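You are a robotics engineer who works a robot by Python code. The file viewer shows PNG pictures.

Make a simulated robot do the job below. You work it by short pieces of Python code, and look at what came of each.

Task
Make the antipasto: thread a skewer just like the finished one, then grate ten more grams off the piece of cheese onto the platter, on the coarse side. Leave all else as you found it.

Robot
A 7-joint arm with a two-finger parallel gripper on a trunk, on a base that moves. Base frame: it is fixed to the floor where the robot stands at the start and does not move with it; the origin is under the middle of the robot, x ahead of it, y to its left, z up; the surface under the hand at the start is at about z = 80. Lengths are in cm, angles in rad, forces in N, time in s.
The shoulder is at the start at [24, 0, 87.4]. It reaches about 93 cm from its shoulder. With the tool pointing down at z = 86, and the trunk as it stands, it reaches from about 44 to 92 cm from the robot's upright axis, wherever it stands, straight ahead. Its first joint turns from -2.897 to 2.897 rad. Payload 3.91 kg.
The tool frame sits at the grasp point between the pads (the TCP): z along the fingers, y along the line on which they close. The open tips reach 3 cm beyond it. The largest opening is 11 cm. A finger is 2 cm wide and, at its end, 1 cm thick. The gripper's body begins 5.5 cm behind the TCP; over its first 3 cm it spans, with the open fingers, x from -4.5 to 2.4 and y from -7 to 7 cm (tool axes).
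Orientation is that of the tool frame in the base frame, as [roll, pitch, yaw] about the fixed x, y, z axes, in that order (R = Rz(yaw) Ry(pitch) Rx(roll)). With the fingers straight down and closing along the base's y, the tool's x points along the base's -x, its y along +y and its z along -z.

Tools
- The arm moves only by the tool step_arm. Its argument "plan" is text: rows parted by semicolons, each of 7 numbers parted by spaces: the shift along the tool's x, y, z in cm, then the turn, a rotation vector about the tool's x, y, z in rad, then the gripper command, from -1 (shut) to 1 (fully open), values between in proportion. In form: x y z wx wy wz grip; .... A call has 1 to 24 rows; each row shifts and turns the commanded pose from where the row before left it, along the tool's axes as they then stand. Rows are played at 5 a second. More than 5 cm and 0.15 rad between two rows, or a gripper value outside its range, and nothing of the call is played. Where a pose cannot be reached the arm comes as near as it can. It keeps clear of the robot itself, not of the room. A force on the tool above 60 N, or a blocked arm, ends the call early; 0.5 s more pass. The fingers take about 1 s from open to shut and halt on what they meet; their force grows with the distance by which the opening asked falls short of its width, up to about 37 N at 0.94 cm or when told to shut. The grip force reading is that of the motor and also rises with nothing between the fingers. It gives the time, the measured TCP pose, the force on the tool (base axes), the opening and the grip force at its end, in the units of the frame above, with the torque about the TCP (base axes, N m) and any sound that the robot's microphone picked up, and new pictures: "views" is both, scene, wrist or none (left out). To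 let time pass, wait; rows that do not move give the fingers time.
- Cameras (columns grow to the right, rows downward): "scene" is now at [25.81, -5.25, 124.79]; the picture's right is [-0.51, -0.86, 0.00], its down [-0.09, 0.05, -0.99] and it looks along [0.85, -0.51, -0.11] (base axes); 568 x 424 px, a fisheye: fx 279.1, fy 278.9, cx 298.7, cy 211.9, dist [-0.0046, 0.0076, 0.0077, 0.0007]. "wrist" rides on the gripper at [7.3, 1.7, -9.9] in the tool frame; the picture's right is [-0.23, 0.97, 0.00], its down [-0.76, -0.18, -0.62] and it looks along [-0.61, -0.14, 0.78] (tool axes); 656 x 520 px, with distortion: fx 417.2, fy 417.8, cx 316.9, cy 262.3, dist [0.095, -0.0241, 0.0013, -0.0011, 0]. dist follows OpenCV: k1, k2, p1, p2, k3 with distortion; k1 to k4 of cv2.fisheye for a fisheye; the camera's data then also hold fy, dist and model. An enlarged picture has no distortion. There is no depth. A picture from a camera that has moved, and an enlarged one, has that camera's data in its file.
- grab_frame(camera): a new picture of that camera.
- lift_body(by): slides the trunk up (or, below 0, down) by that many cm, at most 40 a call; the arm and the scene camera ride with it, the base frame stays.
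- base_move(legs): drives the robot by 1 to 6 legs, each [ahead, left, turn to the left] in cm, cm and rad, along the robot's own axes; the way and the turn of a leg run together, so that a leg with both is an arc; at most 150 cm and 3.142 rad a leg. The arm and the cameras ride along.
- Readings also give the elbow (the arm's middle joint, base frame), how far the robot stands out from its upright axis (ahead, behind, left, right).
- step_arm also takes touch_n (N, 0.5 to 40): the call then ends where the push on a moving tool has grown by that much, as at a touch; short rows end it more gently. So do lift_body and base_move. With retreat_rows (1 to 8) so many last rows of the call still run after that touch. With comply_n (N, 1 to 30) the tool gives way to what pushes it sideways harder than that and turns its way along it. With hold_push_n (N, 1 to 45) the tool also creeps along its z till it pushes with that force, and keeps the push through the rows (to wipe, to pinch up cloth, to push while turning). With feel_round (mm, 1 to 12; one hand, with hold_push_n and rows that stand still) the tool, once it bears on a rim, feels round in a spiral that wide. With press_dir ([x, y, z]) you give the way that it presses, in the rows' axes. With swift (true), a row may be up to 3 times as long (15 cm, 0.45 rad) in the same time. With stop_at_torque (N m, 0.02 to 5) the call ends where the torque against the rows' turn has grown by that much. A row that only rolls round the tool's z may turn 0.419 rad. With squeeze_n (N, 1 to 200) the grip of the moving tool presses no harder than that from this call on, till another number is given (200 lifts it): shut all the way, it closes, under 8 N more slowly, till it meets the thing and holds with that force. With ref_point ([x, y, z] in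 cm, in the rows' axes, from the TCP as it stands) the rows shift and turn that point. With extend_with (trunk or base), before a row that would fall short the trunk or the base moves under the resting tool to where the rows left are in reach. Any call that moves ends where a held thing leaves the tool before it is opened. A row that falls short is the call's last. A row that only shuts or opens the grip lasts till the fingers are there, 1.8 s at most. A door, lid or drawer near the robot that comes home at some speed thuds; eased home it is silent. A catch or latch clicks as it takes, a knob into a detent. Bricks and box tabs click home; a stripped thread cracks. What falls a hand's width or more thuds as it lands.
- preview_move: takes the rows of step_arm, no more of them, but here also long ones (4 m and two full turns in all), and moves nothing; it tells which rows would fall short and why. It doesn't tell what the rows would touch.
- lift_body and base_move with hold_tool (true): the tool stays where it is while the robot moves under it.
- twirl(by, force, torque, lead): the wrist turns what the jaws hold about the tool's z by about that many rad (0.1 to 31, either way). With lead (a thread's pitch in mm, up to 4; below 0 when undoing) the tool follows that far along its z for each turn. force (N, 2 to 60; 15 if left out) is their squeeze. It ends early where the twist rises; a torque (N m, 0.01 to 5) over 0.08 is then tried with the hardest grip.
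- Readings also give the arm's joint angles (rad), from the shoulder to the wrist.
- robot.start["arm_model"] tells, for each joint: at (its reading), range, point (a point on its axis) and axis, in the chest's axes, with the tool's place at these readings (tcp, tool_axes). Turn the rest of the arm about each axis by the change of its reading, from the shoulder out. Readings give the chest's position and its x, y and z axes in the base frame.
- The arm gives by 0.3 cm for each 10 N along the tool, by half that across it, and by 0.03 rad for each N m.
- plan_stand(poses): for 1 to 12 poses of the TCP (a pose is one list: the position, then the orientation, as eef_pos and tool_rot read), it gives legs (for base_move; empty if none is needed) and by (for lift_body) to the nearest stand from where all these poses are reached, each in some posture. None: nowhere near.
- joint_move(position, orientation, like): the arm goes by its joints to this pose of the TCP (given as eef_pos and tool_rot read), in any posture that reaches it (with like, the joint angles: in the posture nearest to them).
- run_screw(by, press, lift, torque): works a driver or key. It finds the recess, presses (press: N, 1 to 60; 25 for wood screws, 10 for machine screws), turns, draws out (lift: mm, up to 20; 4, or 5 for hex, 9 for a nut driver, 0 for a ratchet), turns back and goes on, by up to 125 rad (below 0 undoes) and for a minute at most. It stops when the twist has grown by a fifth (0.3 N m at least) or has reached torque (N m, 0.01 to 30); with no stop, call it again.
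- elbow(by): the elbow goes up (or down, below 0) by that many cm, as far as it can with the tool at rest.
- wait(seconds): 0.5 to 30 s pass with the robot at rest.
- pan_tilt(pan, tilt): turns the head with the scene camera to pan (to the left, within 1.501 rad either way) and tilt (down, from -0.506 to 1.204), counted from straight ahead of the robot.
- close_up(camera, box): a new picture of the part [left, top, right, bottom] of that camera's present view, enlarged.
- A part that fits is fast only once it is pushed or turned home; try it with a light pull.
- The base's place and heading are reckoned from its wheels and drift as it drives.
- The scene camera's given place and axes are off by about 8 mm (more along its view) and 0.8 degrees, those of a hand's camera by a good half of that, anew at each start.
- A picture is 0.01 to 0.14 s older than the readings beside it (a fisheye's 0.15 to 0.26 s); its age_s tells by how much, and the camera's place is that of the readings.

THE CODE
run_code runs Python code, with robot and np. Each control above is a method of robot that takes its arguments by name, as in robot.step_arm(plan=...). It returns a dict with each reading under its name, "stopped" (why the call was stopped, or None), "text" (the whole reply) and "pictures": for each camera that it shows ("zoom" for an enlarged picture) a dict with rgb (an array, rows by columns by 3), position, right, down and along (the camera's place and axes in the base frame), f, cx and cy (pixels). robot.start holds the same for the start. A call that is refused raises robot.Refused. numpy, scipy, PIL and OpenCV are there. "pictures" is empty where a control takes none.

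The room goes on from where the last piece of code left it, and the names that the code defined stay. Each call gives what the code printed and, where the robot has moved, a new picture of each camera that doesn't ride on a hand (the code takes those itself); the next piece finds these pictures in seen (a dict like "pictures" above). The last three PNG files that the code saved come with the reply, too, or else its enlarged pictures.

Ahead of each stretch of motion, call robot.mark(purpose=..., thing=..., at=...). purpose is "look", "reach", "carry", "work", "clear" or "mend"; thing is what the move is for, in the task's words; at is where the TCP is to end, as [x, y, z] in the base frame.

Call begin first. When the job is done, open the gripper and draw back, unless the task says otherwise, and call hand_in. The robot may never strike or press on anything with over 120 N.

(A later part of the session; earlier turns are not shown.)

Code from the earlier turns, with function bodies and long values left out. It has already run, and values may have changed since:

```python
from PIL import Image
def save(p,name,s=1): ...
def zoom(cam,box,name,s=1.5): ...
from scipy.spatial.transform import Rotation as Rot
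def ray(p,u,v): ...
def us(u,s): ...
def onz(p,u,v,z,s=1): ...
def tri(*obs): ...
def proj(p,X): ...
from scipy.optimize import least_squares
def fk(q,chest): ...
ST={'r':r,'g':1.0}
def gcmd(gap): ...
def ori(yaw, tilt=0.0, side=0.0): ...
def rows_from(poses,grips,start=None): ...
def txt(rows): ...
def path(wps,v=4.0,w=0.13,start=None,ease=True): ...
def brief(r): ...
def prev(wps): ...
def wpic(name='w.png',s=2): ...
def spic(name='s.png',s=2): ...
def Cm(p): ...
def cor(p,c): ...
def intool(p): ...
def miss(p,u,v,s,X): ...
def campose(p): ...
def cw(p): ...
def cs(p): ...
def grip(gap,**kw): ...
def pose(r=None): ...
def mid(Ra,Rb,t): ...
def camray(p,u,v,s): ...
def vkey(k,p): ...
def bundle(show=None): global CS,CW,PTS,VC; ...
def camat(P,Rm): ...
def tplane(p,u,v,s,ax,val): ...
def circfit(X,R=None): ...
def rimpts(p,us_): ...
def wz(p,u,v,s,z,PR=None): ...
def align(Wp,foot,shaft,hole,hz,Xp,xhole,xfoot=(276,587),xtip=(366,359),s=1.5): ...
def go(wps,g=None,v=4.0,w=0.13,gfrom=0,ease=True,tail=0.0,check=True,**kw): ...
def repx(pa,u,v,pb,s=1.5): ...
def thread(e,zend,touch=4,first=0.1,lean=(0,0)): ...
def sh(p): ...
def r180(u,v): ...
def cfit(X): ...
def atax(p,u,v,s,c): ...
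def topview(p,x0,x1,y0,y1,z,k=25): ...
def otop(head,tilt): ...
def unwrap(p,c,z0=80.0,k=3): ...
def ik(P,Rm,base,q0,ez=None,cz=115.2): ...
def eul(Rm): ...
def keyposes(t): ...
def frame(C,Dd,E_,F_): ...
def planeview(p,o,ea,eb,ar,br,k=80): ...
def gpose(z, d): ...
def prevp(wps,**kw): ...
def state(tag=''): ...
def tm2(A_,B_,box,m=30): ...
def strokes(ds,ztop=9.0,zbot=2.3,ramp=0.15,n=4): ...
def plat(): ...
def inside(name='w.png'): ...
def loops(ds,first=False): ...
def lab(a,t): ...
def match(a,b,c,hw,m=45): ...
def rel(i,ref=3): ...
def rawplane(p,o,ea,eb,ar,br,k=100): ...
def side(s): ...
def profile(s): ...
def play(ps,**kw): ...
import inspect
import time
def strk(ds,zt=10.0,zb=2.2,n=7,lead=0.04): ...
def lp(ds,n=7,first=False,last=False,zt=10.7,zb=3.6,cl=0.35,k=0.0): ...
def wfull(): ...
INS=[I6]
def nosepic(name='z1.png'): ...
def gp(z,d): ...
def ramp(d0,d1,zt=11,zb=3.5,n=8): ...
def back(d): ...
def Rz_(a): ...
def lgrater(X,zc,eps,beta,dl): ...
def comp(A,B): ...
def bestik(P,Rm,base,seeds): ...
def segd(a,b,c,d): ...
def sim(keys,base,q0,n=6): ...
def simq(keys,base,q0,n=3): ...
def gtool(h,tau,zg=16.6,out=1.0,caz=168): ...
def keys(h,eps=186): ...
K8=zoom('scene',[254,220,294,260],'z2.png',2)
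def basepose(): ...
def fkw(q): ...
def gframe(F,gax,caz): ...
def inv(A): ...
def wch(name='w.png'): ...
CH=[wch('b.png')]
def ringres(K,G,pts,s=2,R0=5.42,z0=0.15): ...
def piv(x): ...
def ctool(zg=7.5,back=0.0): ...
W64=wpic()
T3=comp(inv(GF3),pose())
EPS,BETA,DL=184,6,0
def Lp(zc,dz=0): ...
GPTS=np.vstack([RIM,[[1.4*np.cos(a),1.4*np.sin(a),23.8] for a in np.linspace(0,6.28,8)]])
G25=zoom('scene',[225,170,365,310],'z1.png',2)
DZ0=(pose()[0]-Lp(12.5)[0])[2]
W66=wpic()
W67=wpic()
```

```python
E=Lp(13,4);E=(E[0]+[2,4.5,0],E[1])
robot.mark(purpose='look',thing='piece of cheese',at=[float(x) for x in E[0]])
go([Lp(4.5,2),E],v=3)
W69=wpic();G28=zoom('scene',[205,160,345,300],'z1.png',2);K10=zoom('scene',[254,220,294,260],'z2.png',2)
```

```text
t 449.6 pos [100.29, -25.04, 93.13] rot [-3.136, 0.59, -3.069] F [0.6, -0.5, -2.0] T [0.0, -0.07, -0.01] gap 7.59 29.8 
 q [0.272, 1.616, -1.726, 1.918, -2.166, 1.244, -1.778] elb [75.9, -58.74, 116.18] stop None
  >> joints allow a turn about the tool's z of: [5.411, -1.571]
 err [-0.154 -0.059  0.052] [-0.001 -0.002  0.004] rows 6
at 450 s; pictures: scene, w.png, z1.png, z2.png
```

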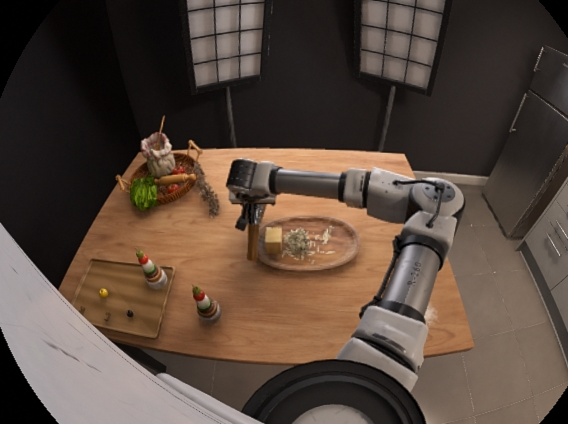

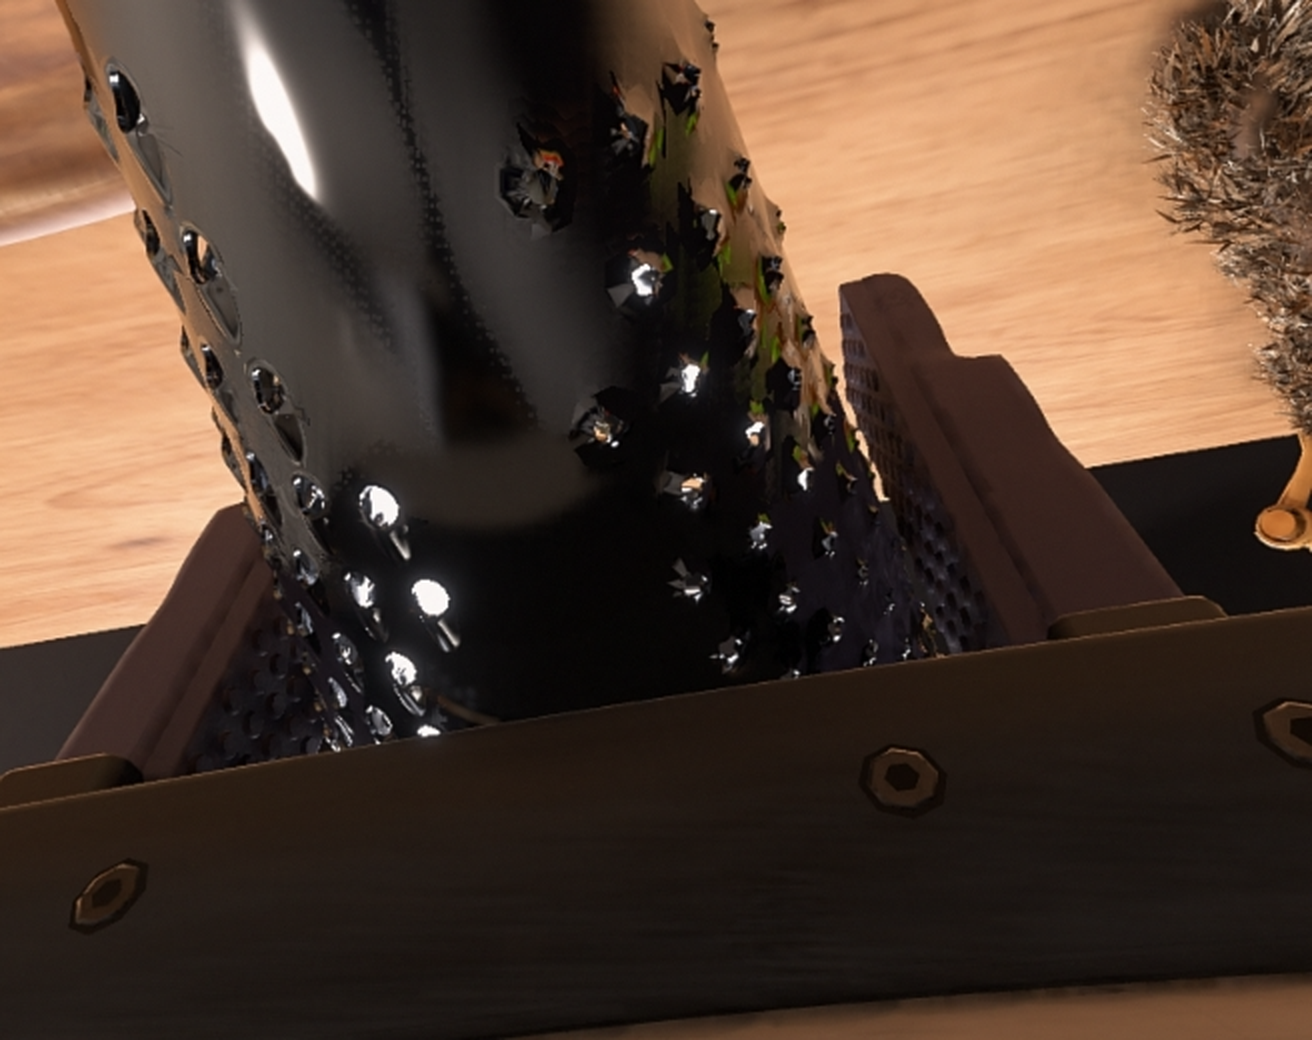

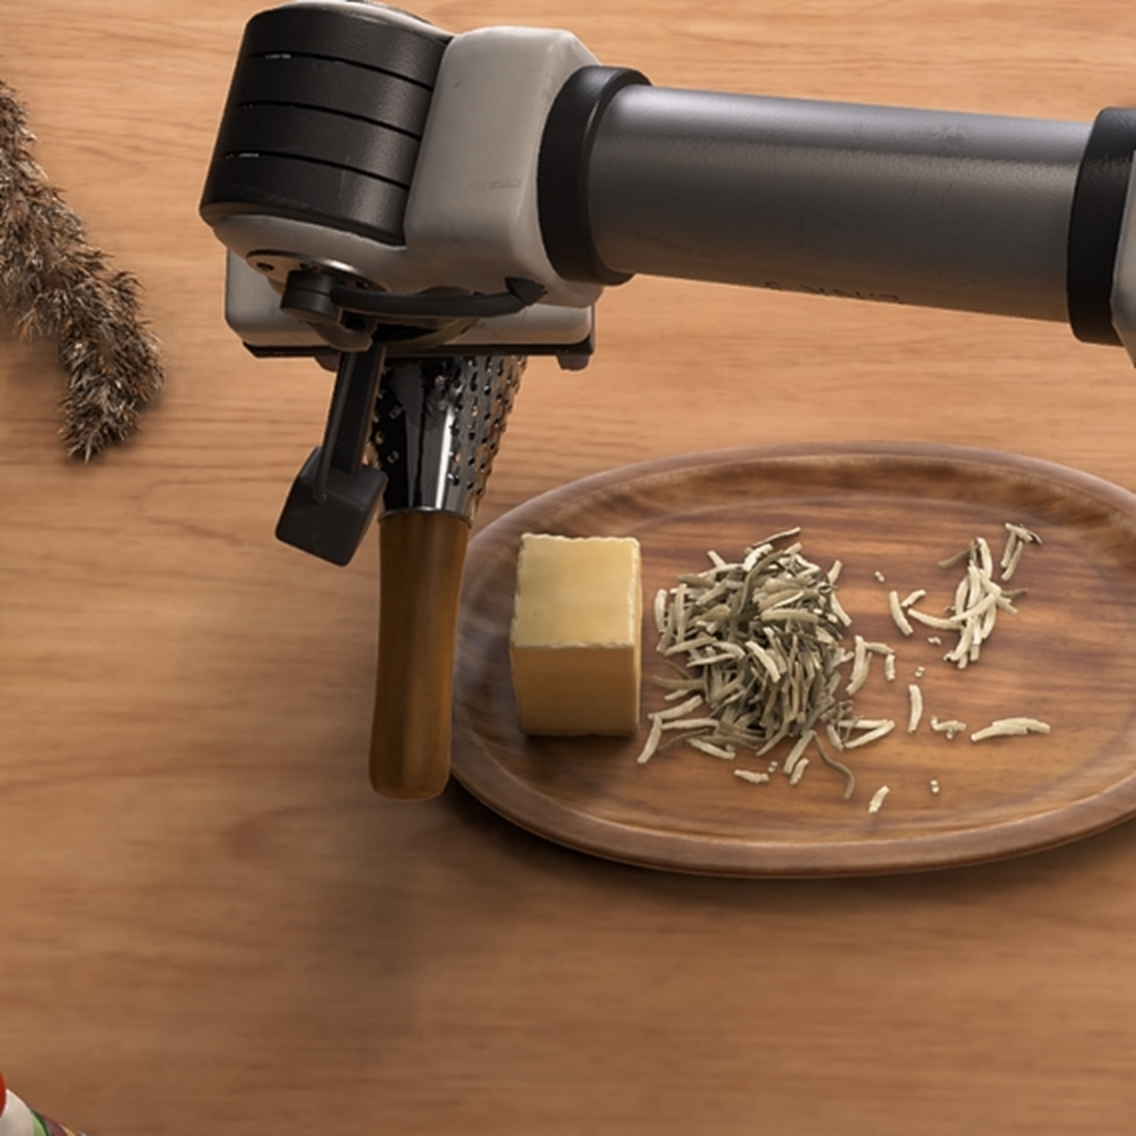

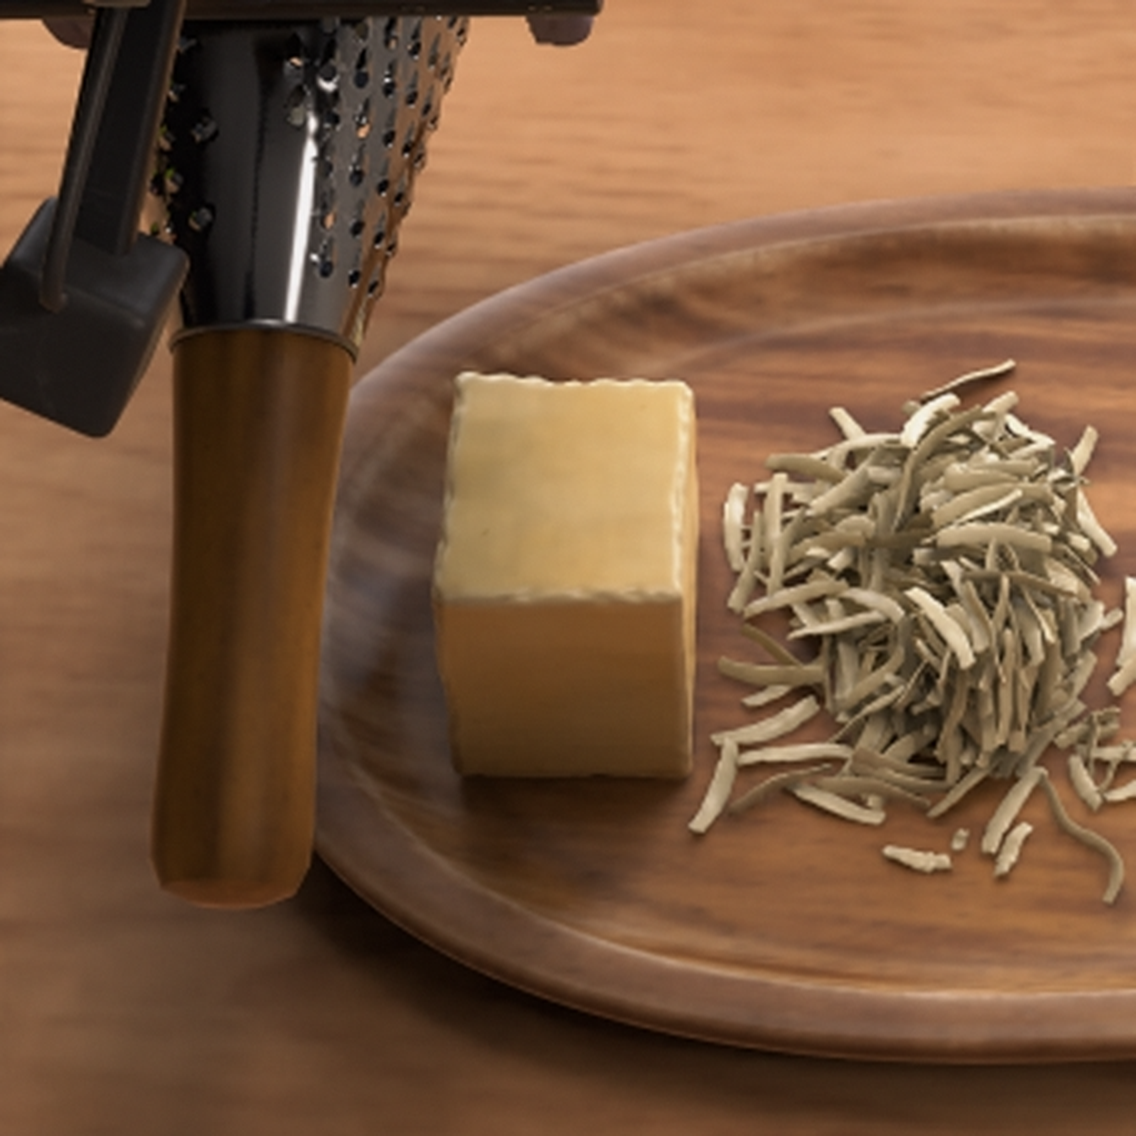

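```python
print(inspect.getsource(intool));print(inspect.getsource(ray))
Wt=cw(intool(W64))
def oncone(u,v):
    o,d=ray(Wt,u/2,v/2);o=T3[0]+T3[1]@o;d=T3[1]@d
    ts=np.linspace(0,20,4001);X=o+ts[:,None]*d;f=np.hypot(X[:,0],X[:,1])-(5.3-0.255*X[:,2]);return X[np.argmax(f<0)] if (f<0).any() else None
A_=[(422,150),(562,250),(628,358),(535,420),(643,475),(652,578),(697,637),(286,521),(357,610),(139,393),(283,602),(535,70)]
FP=np.array([oncone(*a) for a in A_]);print(np.c_[np.degrees(np.arctan2(FP[:,1],FP[:,0]))%360,FP[:,2]].round(1).tolist())
def fitT(B_):
    rs=[ray(Wt,u/2,v/2) for u,v in B_]
    def G(x):
        R_=Rot.from_rotvec(x[3:]).as_matrix();c=np.array([0,0,5.6]);return comp(inv(T3),(x[:3]+c-R_@c,R_))
    def f(x):
        g=G(x);X=g[0]+FP[:len(rs)]@g[1].T;return np.concatenate([np.cross((p-o)/np.linalg.norm(p-o),d) for p,(o,d) in zip(X,rs)])*834
    so=least_squares(f,np.zeros(6));print('shift',so.x[:3].round(2),'rot',np.degrees(so.x[3:]).round(1),'res',so.fun.std().round(1));return inv(G(so.x))
T4=fitT([(540,187),(645,277),(692,380),(602,430),(690,490),(693,582),(730,655),(378,507),(430,597),(268,385),(360,590),(625,130)])
_=fitT([(510,205),(625,295),(675,400),(585,447),(675,508),(682,600),(720,668),(352,531),(411,620),(232,412),(340,612),(603,140)])
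_=fitT([(425,130),(565,233),(628,345),(533,408),(643,463),(650,568),(695,633),(287,503),(360,598),(145,378),(284,590),(537,52)])
Wt2=cw(intool(W69));print(Wt['position'],Wt2['position'])
```

```text
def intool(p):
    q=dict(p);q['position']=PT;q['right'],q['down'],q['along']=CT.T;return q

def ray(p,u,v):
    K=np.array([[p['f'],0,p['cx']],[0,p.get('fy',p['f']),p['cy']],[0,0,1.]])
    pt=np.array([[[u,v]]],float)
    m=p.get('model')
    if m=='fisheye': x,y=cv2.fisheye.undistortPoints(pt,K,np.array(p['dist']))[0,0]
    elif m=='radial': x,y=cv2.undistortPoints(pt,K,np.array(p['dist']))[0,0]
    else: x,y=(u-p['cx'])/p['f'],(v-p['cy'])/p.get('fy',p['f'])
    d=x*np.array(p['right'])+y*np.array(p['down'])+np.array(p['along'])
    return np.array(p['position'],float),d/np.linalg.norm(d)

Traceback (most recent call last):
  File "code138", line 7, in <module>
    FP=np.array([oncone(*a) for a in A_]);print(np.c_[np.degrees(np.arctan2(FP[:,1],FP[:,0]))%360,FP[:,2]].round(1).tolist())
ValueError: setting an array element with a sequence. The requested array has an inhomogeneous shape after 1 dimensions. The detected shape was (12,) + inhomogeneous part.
at 450 s; pictures: none, as the robot has not moved
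```

```python
T3=(T3[0]+[0.25,0.07,0],T3[1])
def oncone(u,v):
    o,d=ray(Wt,u/2,v/2);o=T3[0]+T3[1]@o;d=T3[1]@d
    ts=np.linspace(0,14,2801);X=o+ts[:,None]*d;f=np.hypot(X[:,0],X[:,1])-(5.33-0.255*X[:,2])
    if not (f<0).any(): print('miss',u,v,f.min())
    return X[np.argmax(f<0)] if (f<0).any() else X[f.argmin()]
FP=np.array([oncone(*a) for a in A_]);print(np.c_[np.degrees(np.arctan2(FP[:,1],FP[:,0]))%360,FP[:,2]].round(1).tolist())
def fitT(B_):
    rs=[ray(Wt,u/2,v/2) for u,v in B_]
    def G(x):
        R_=Rot.from_rotvec(x[3:]).as_matrix();c=np.array([0,0,5.6]);return comp(inv(T3),(x[:3]+c-R_@c,R_))
    def f(x):
        g=G(x);X=g[0]+FP[:len(rs)]@g[1].T;return np.concatenate([np.cross((p-o)/np.linalg.norm(p-o),d) for p,(o,d) in zip(X,rs)])*834
    so=least_squares(f,np.zeros(6));print('shift',so.x[:3].round(2),'rot',np.degrees(so.x[3:]).round(1),'res',so.fun.std().round(1));return inv(G(so.x))
T4=fitT([(540,187),(645,277),(692,380),(602,430),(690,490),(693,582),(730,655),(378,507),(430,597),(268,385),(360,590),(625,130)])
_=fitT([(510,205),(625,295),(675,400),(585,447),(675,508),(682,600),(720,668),(352,531),(411,620),(232,412),(340,612),(603,140)])
_=fitT([(425,130),(565,233),(628,345),(533,408),(643,463),(650,568),(695,633),(287,503),(360,598),(145,378),(284,590),(537,52)])
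```

```text
[[202.4, 12.9], [214.1, 12.2], [216.6, 11.5], [200.7, 11.5], [211.4, 10.8], [206.3, 10.0], [208.7, 9.3], [159.4, 11.1], [164.0, 10.4], [138.9, 11.8], [149.3, 10.3], [221.3, 13.0]]
shift [-0.35 -0.24 -0.82] rot [ 1.2  7.9 -2.9] res 2.3
shift [-0.33 -0.12 -0.67] rot [ 1.1  5.4 -1.7] res 2.0
shift [-0.07 -0.04 -0.03] rot [-0.   1.6 -0.6] res 1.1
at 450 s; pictures: none, as the robot has not moved
```

```python
for nm,TT in (('T3',T3),('T4',T4)):
    g=comp(pose(),inv(TT));print(nm,[np.round(2*np.array(proj(cs(K10),g[0]+g[1]@X))) for X in ([0,0,23.6],[-1.6,0,14.6],[0,1.6,14.6],[0,-1.6,14.6])])
g=comp((np.array([97.9,-29.49,90.38]),Rot.from_euler('xyz',[-3.138,0.59,-3.07]).as_matrix()),inv(T3));print([np.round(2*np.array(proj(cs(G25),g[0]+g[1]@X))) for X in ([0,0,23.6],[-1.6,0,14.6],[0,1.6,14.6],[0,-1.6,14.6])])
```

```text
T3 [array([248., 918.]), array([261., 349.]), array([370., 382.]), array([177., 384.])]
T4 [array([225., 889.]), array([247., 330.]), array([350., 353.]), array([159., 349.])]
[array([387., 848.]), array([389., 560.]), array([440., 574.]), array([344., 575.])]
at 450 s; pictures: none, as the robot has not moved
```

```python
TG=T4;XC=np.array([91.85,-30.05,86.2]);EPS,BETA=186,5
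def Lp(zc,dz=0): return comp(lgrater(XC+[0,0,dz],zc,EPS,BETA,DL),TG)
robot.mark(purpose='work',thing='grate the cheese on the coarse side',at=[float(x) for x in Lp(4.5)[0]])
go([Lp(12.3,2.5),Lp(12.3,0.1)],v=2.5)
def pstroke(F,dz,z0=12.3,z1=4.3,n=8):
    st=ST['cmd'];ps=[Lp(z,dz) for z in np.linspace(z0,z1,n+1)[1:]]
    r=robot.step_arm(plan=txt(rows_from(ps,[-1]*len(ps),st)),views='none',hold_push_n=F,press_dir=[float(a) for a in st[1].T@[0,0,-1]]);ST['r']=r;ST['cmd']=None;brief(r);print(pose()[0]-Lp(z1)[0]);return r
pstroke(6,0.1)
W70=wpic();G29=zoom('scene',[225,180,365,320],'z1.png',2)
```

```text
t 451.0 pos [96.49, -29.82, 88.06] rot [-3.075, 0.431, -3.002] F [0.1, 0.5, -1.9] T [0.07, -0.08, -0.01] gap 7.59 30.0 
 q [0.368, 1.606, -1.813, 1.977, -2.08, 1.234, -1.881] elb [73.7, -61.81, 115.44] stop None
  >> joints allow a turn about the tool's z of: [5.585, -1.396]
 err [-0.144  0.086 -0.199] [-0.003 -0.002  0.002] rows 5
t 453.1 pos [88.41, -30.82, 87.49] rot [-3.078, 0.431, -2.999] F [0.2, 0.6, -1.1] T [0.0, -0.07, -0.01] gap 7.16 32.5 
 q [0.466, 1.618, -1.859, 2.241, -2.166, 1.288, -1.714] elb [71.45, -64.66, 115.34] stop None
  >> joints allow a turn about the tool's z of: [5.585, -1.571]
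[-0.114 -0.078  0.019]
at 454 s; pictures: scene, w.png, z1.png
```

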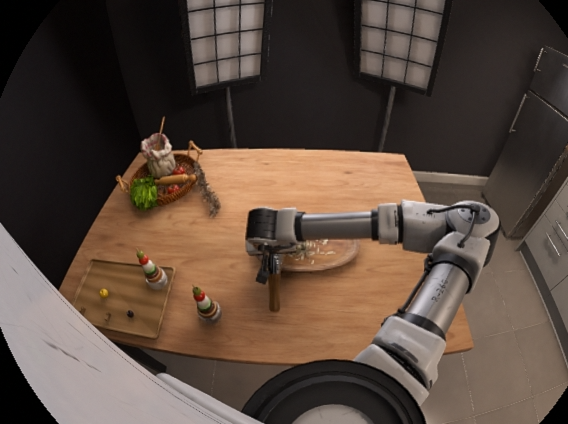

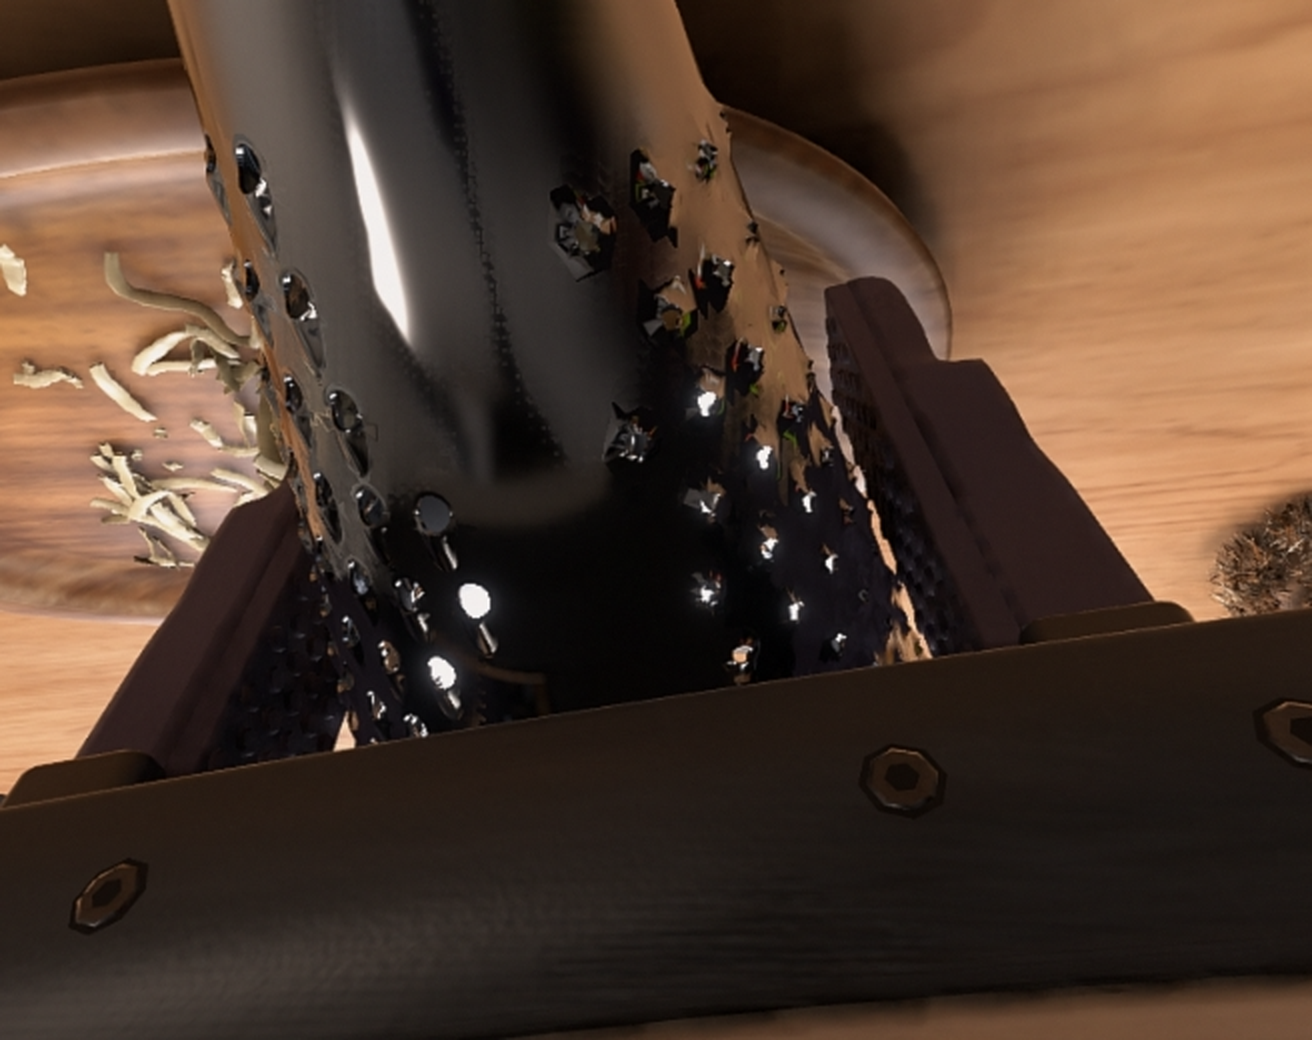

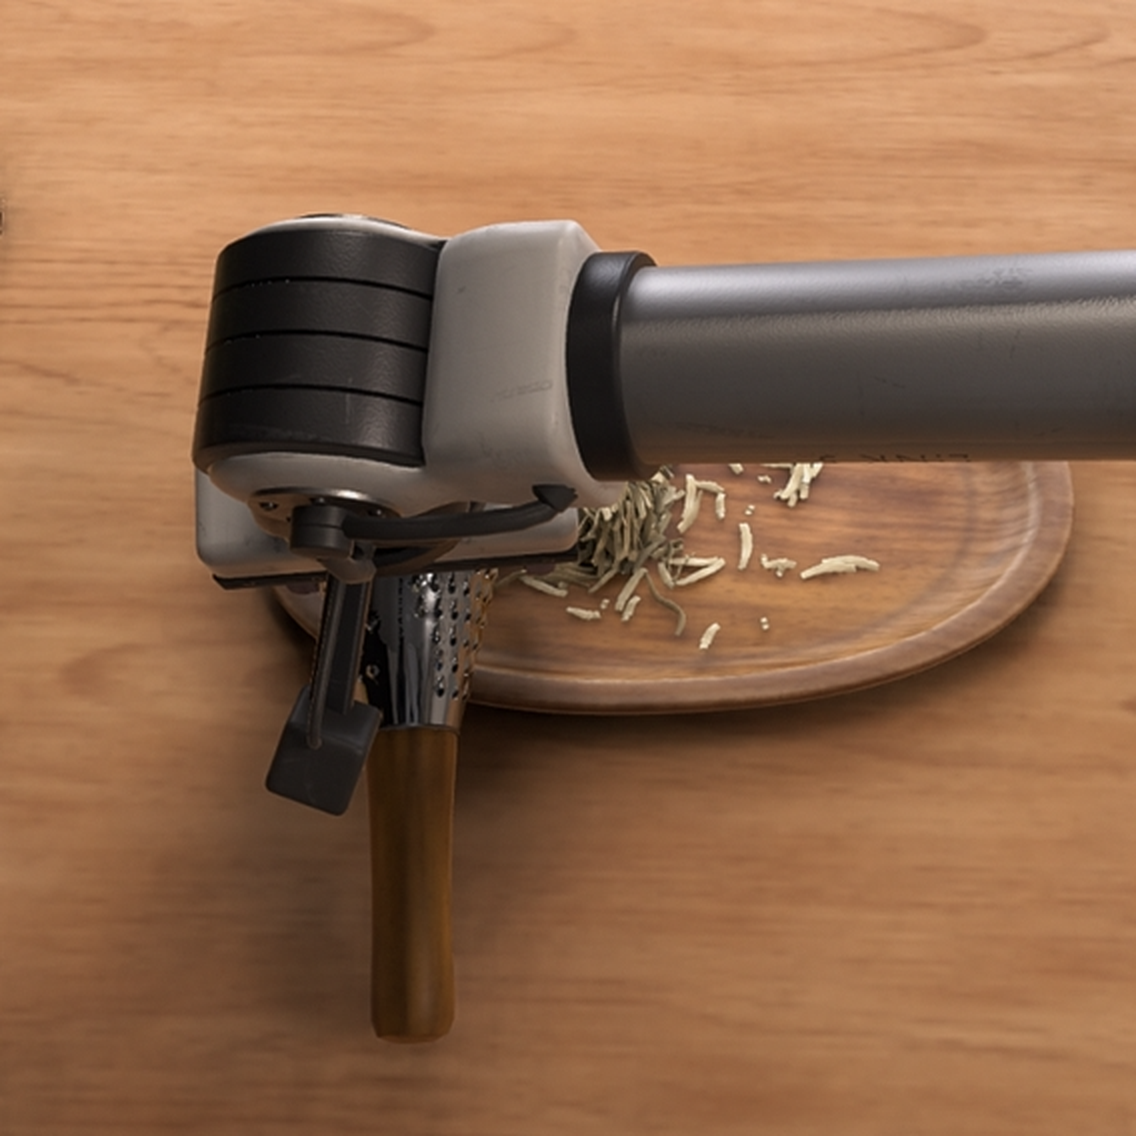

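```python
TG=fitT([(585,235),(668,315),(708,402),(630,438),(705,502),(707,590),(742,658),(432,515),(475,601),(343,410),(413,597),(655,190)])
def Gp_(X,eps,beta): return comp(lgrater(np.array(X,float),0,eps,beta,0),TG)
P,Rm=pose();ST['cmd']=None
wps=[(P+[1,0,3.5],Rm),Gp_([98.5,-37,91.5],148,2),Gp_([96,-41,88],112,-16),Gp_([95,-41,85.6],97,-48),Gp_([95.5,-40.4,86],91,-85),Gp_([97,-40.2,91],89,-104.3)]
for p_ in path(wps,start=(P,Rm))[::2]:
    g_=comp(p_,inv(TG));X=g_[0]+GPTS@g_[1].T;print(X[X[:,2].argmin()].round(1),X[-1].round(),end=' ')
sim([('a',(P,Rm))]+[('w',a) for a in wps],basepose(),ST['r']['joint angles'],3)
print(prevp(wps))
```

```text
shift [-0.64 -0.27 -1.67] rot [ 1.1 15.4 -2.1] res 2.2
[ 75.  -32.1  83.1] [ 75. -32.  83.] [ 75.7 -29.5  85.9] [ 76. -29.  86.] [ 76.6 -26.7  87.5] [ 77. -27.  88.] [ 78.5 -24.   88.8] [ 78. -24.  89.] [ 97.7 -39.1  90. ] [ 81. -21.  90.] [ 96.7 -40.4  88.5] [ 85. -20.  92.] [ 95.8 -41.   87.2] [ 88. -19.  94.] [ 95.4 -41.1  86.1] [ 91. -21.  98.] [ 95.  -40.9  85.5] [ 93. -24. 102.] [ 95.1 -40.6  85.1] [ 94. -28. 106.] [ 95.3 -40.4  85.4] [ 95. -34. 109.] [ 96.  -40.2  87.5] [ 96. -40. 112.] [ 97.  -40.1  91. ] [ 97. -44. 115.] a        margin/q6/skewer [ 0.33  1.29 15.36] q [ 0.47  1.61 -1.86  2.24 -2.17  1.29 -1.72] elb [ 71. -65. 116.] wr [ 80. -31. 106.] P [ 88.4 -30.8  87.5] low 91.1 84.2
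w        margin/q6/skewer [ 0.33  1.29 15.49] q [ 0.48  1.65 -1.78  2.23 -2.08  1.31 -1.77] elb [ 71. -65. 117.] wr [ 81. -31. 110.] P [ 89.4 -30.8  91. ] low 94.6 87.7
w        margin/q6/skewer [ 0.39  1.39 15.07] q [ 0.39  1.69 -1.72  2.03 -1.76  1.5  -1.29] elb [ 73. -62. 119.] wr [ 87. -29. 112.] P [ 90.8 -32.6  92.6] low 97.0 89.4
w        margin/q6/skewer [ 0.48  1.38 18.39] q [ 0.42  1.69 -1.74  1.82 -1.42  1.38 -0.96] elb [ 73. -63. 119.] wr [ 94. -35. 112.] P [ 92.6 -33.6  91.8] low 96.7 88.7
w        margin/q6/skewer [ 0.48  1.09 26.8 ] q [ 0.62  1.65 -1.78  1.71 -0.91  1.09 -1.23] elb [ 67. -68. 117.] wr [ 96. -48. 110.] P [ 94.  -36.2  93.1] low 94.8 90.1
w        margin/q6/skewer [ 0.54  1.06 31.59] q [ 0.74  1.55 -1.91  1.51 -0.19  1.14 -1.83] elb [ 64. -71. 113.] wr [ 96. -61. 101.] P [ 95.1 -41.   94.9] low 92.2 93.1
w        margin/q6/skewer [ 0.62  1.2  35.4 ] q [ 0.73  1.51 -1.95  1.38  0.15  1.33 -2.  ] elb [ 64. -71. 112.] wr [ 97. -64.  99.] P [ 96.6 -43.8  99.2] low 94.2 98.0
every row is in reach
at 458 s; pictures: scene
```

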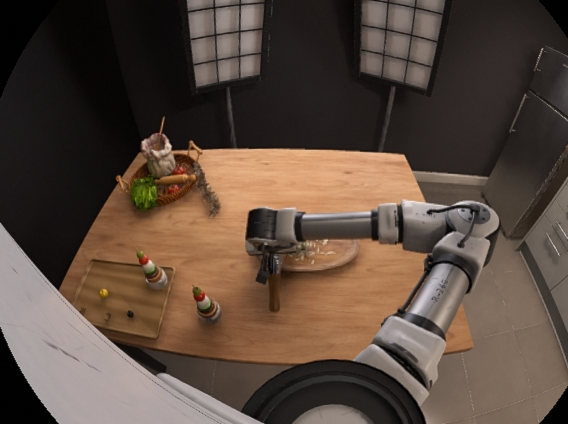

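```python
robot.mark(purpose='work',thing='pour the grated cheese onto the platter',at=[float(x) for x in wps[-1][0]])
go(wps,v=3,w=0.11)
W71=wpic();G30=zoom('scene',[248,165,364,280],'z1.png',2);K11=zoom('scene',[254,220,294,260],'z2.png',2)
```

```text
t 465.5 pos [96.5, -43.64, 99.04] rot [0.568, -1.528, -2.121] F [0.0, 0.2, -1.7] T [0.03, -0.01, -0.05] gap 7.15 32.1 
 q [0.724, 0.89, -1.147, 1.393, -0.74, 1.503, -1.389] elb [60.9, -64.61, 93.26] stop None
  >> joints allow a turn about the tool's z of: [5.411, -1.745]
 err [ 0.006  0.074 -0.178] [ 0.     0.    -0.003] rows 29
at 466 s; pictures: scene, w.png, z1.png, z2.png
```

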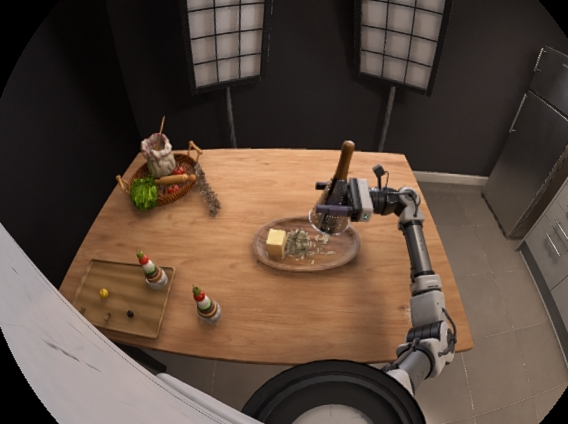

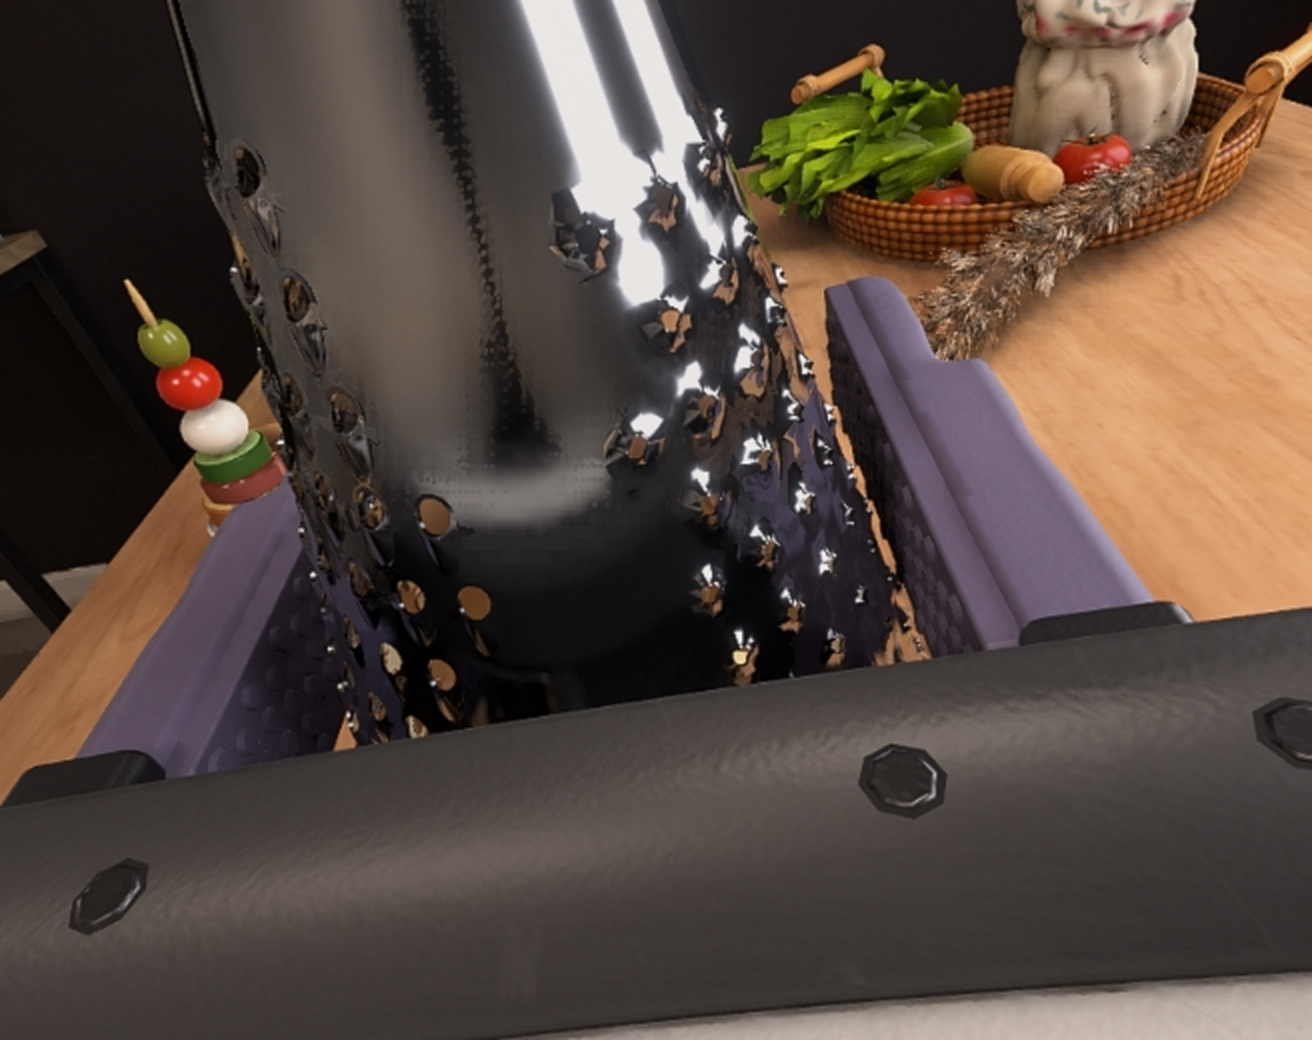

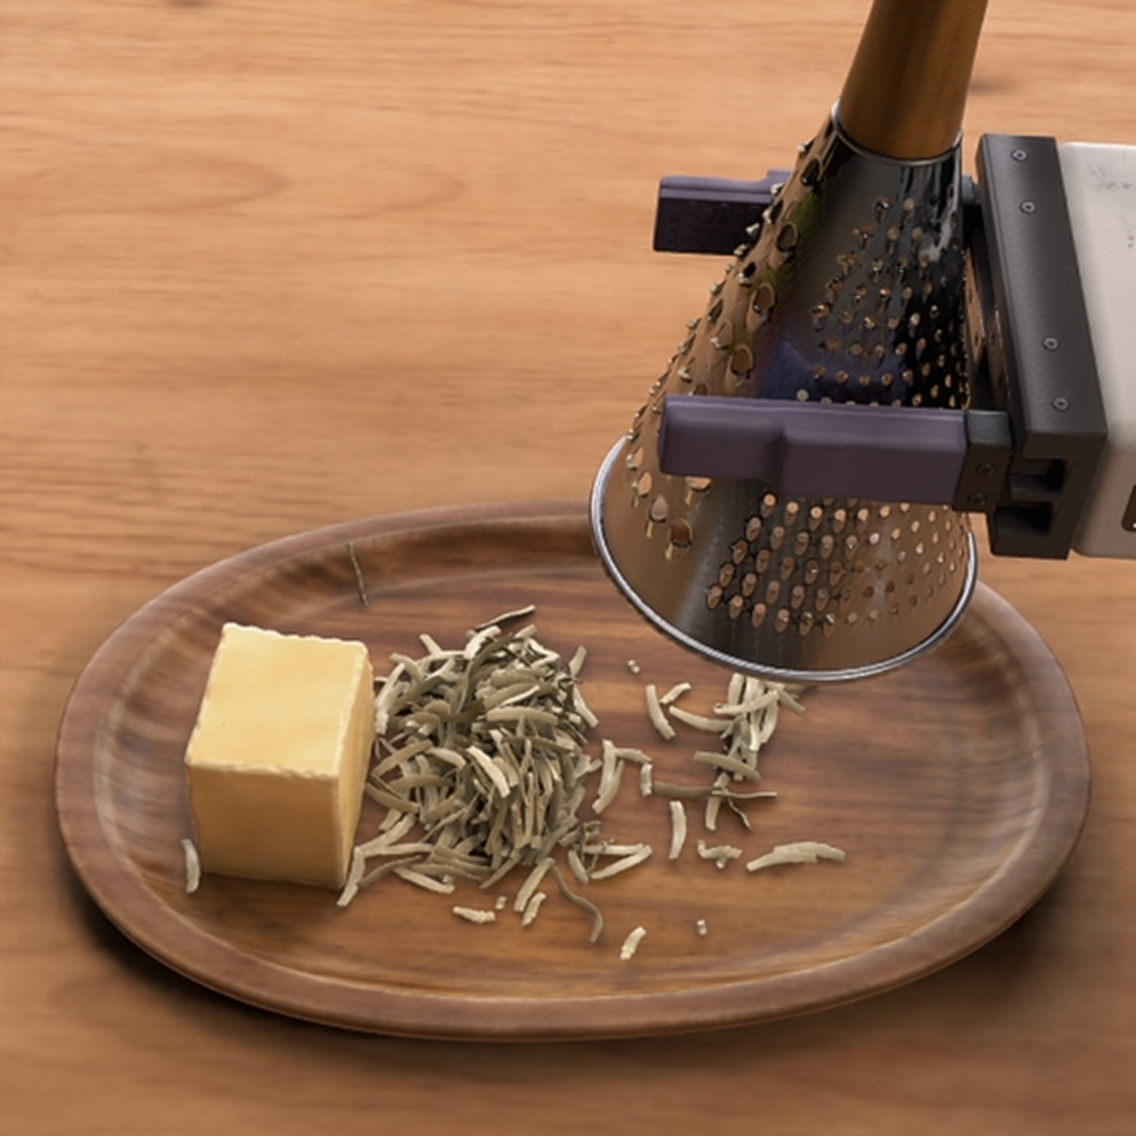

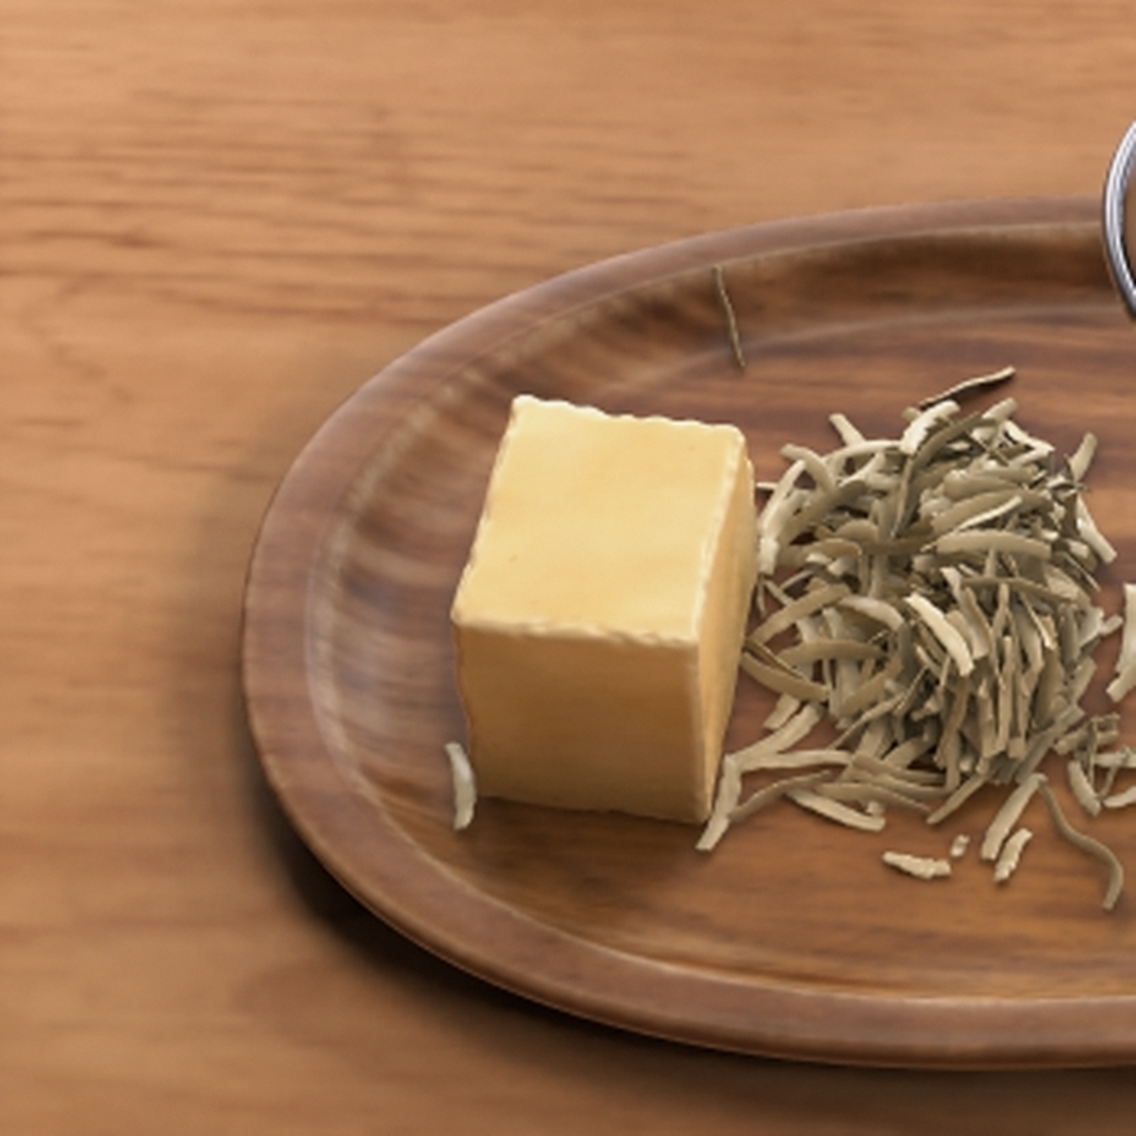

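```python
def dims(K,top,bot):
    A=np.array([onz(cs(K),u,v,86.2,2) for u,v in top]);B=np.array([onz(cs(K),u,v,80.85,2) for u,v in bot])
    print(A[:,:2].round(2).tolist(),B[:,:2].round(2).tolist(),'len',np.linalg.norm(A[3]-A[0]).round(2),np.linalg.norm(A[2]-A[1]).round(2));return A
A8=dims(K8,((430,580),(675,580),(688,372),(458,358)),((449,756),(684,759)))
A11=dims(K11,((452,615),(697,640),(740,428),(516,397)),((472,793),(707,821)))
def tv(K,A):
    o=(A[0]+A[1])/2;e=(A[3]+A[2])/2-o;e/=np.linalg.norm(e);return planeview(cs(K),o,e,np.cross([0,0,1],e),(-1,6.5),(-3,3),k=80)
Image.fromarray(np.hstack([tv(K8,A8),tv(K11,A11)])).save('a.png')
Image.fromarray(planeview(cw(CH[1]['W']),np.array([0,0,81.05]),np.array([0,-1.,0]),np.array([1.,0,0]),(30.5,37),(90,96),k=170)).save('b.png')
Image.fromarray(planeview(cw(INS[1]),np.array([0,0,81.05]),np.array([0,-1.,0]),np.array([1.,0,0]),(34,41),(98,104),k=160)).save('z2.png')
```

```text
[[92.18, -27.76], [92.44, -32.08], [97.3, -31.88], [97.38, -27.6]] [[92.24, -27.73], [92.43, -32.09]] len 5.21 4.87
[[91.29, -28.28], [90.99, -32.6], [95.85, -32.96], [96.34, -28.81]] [[91.3, -28.29], [90.94, -32.66]] len 5.08 4.87
at 466 s; pictures: a.png, b.png, z2.png
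```

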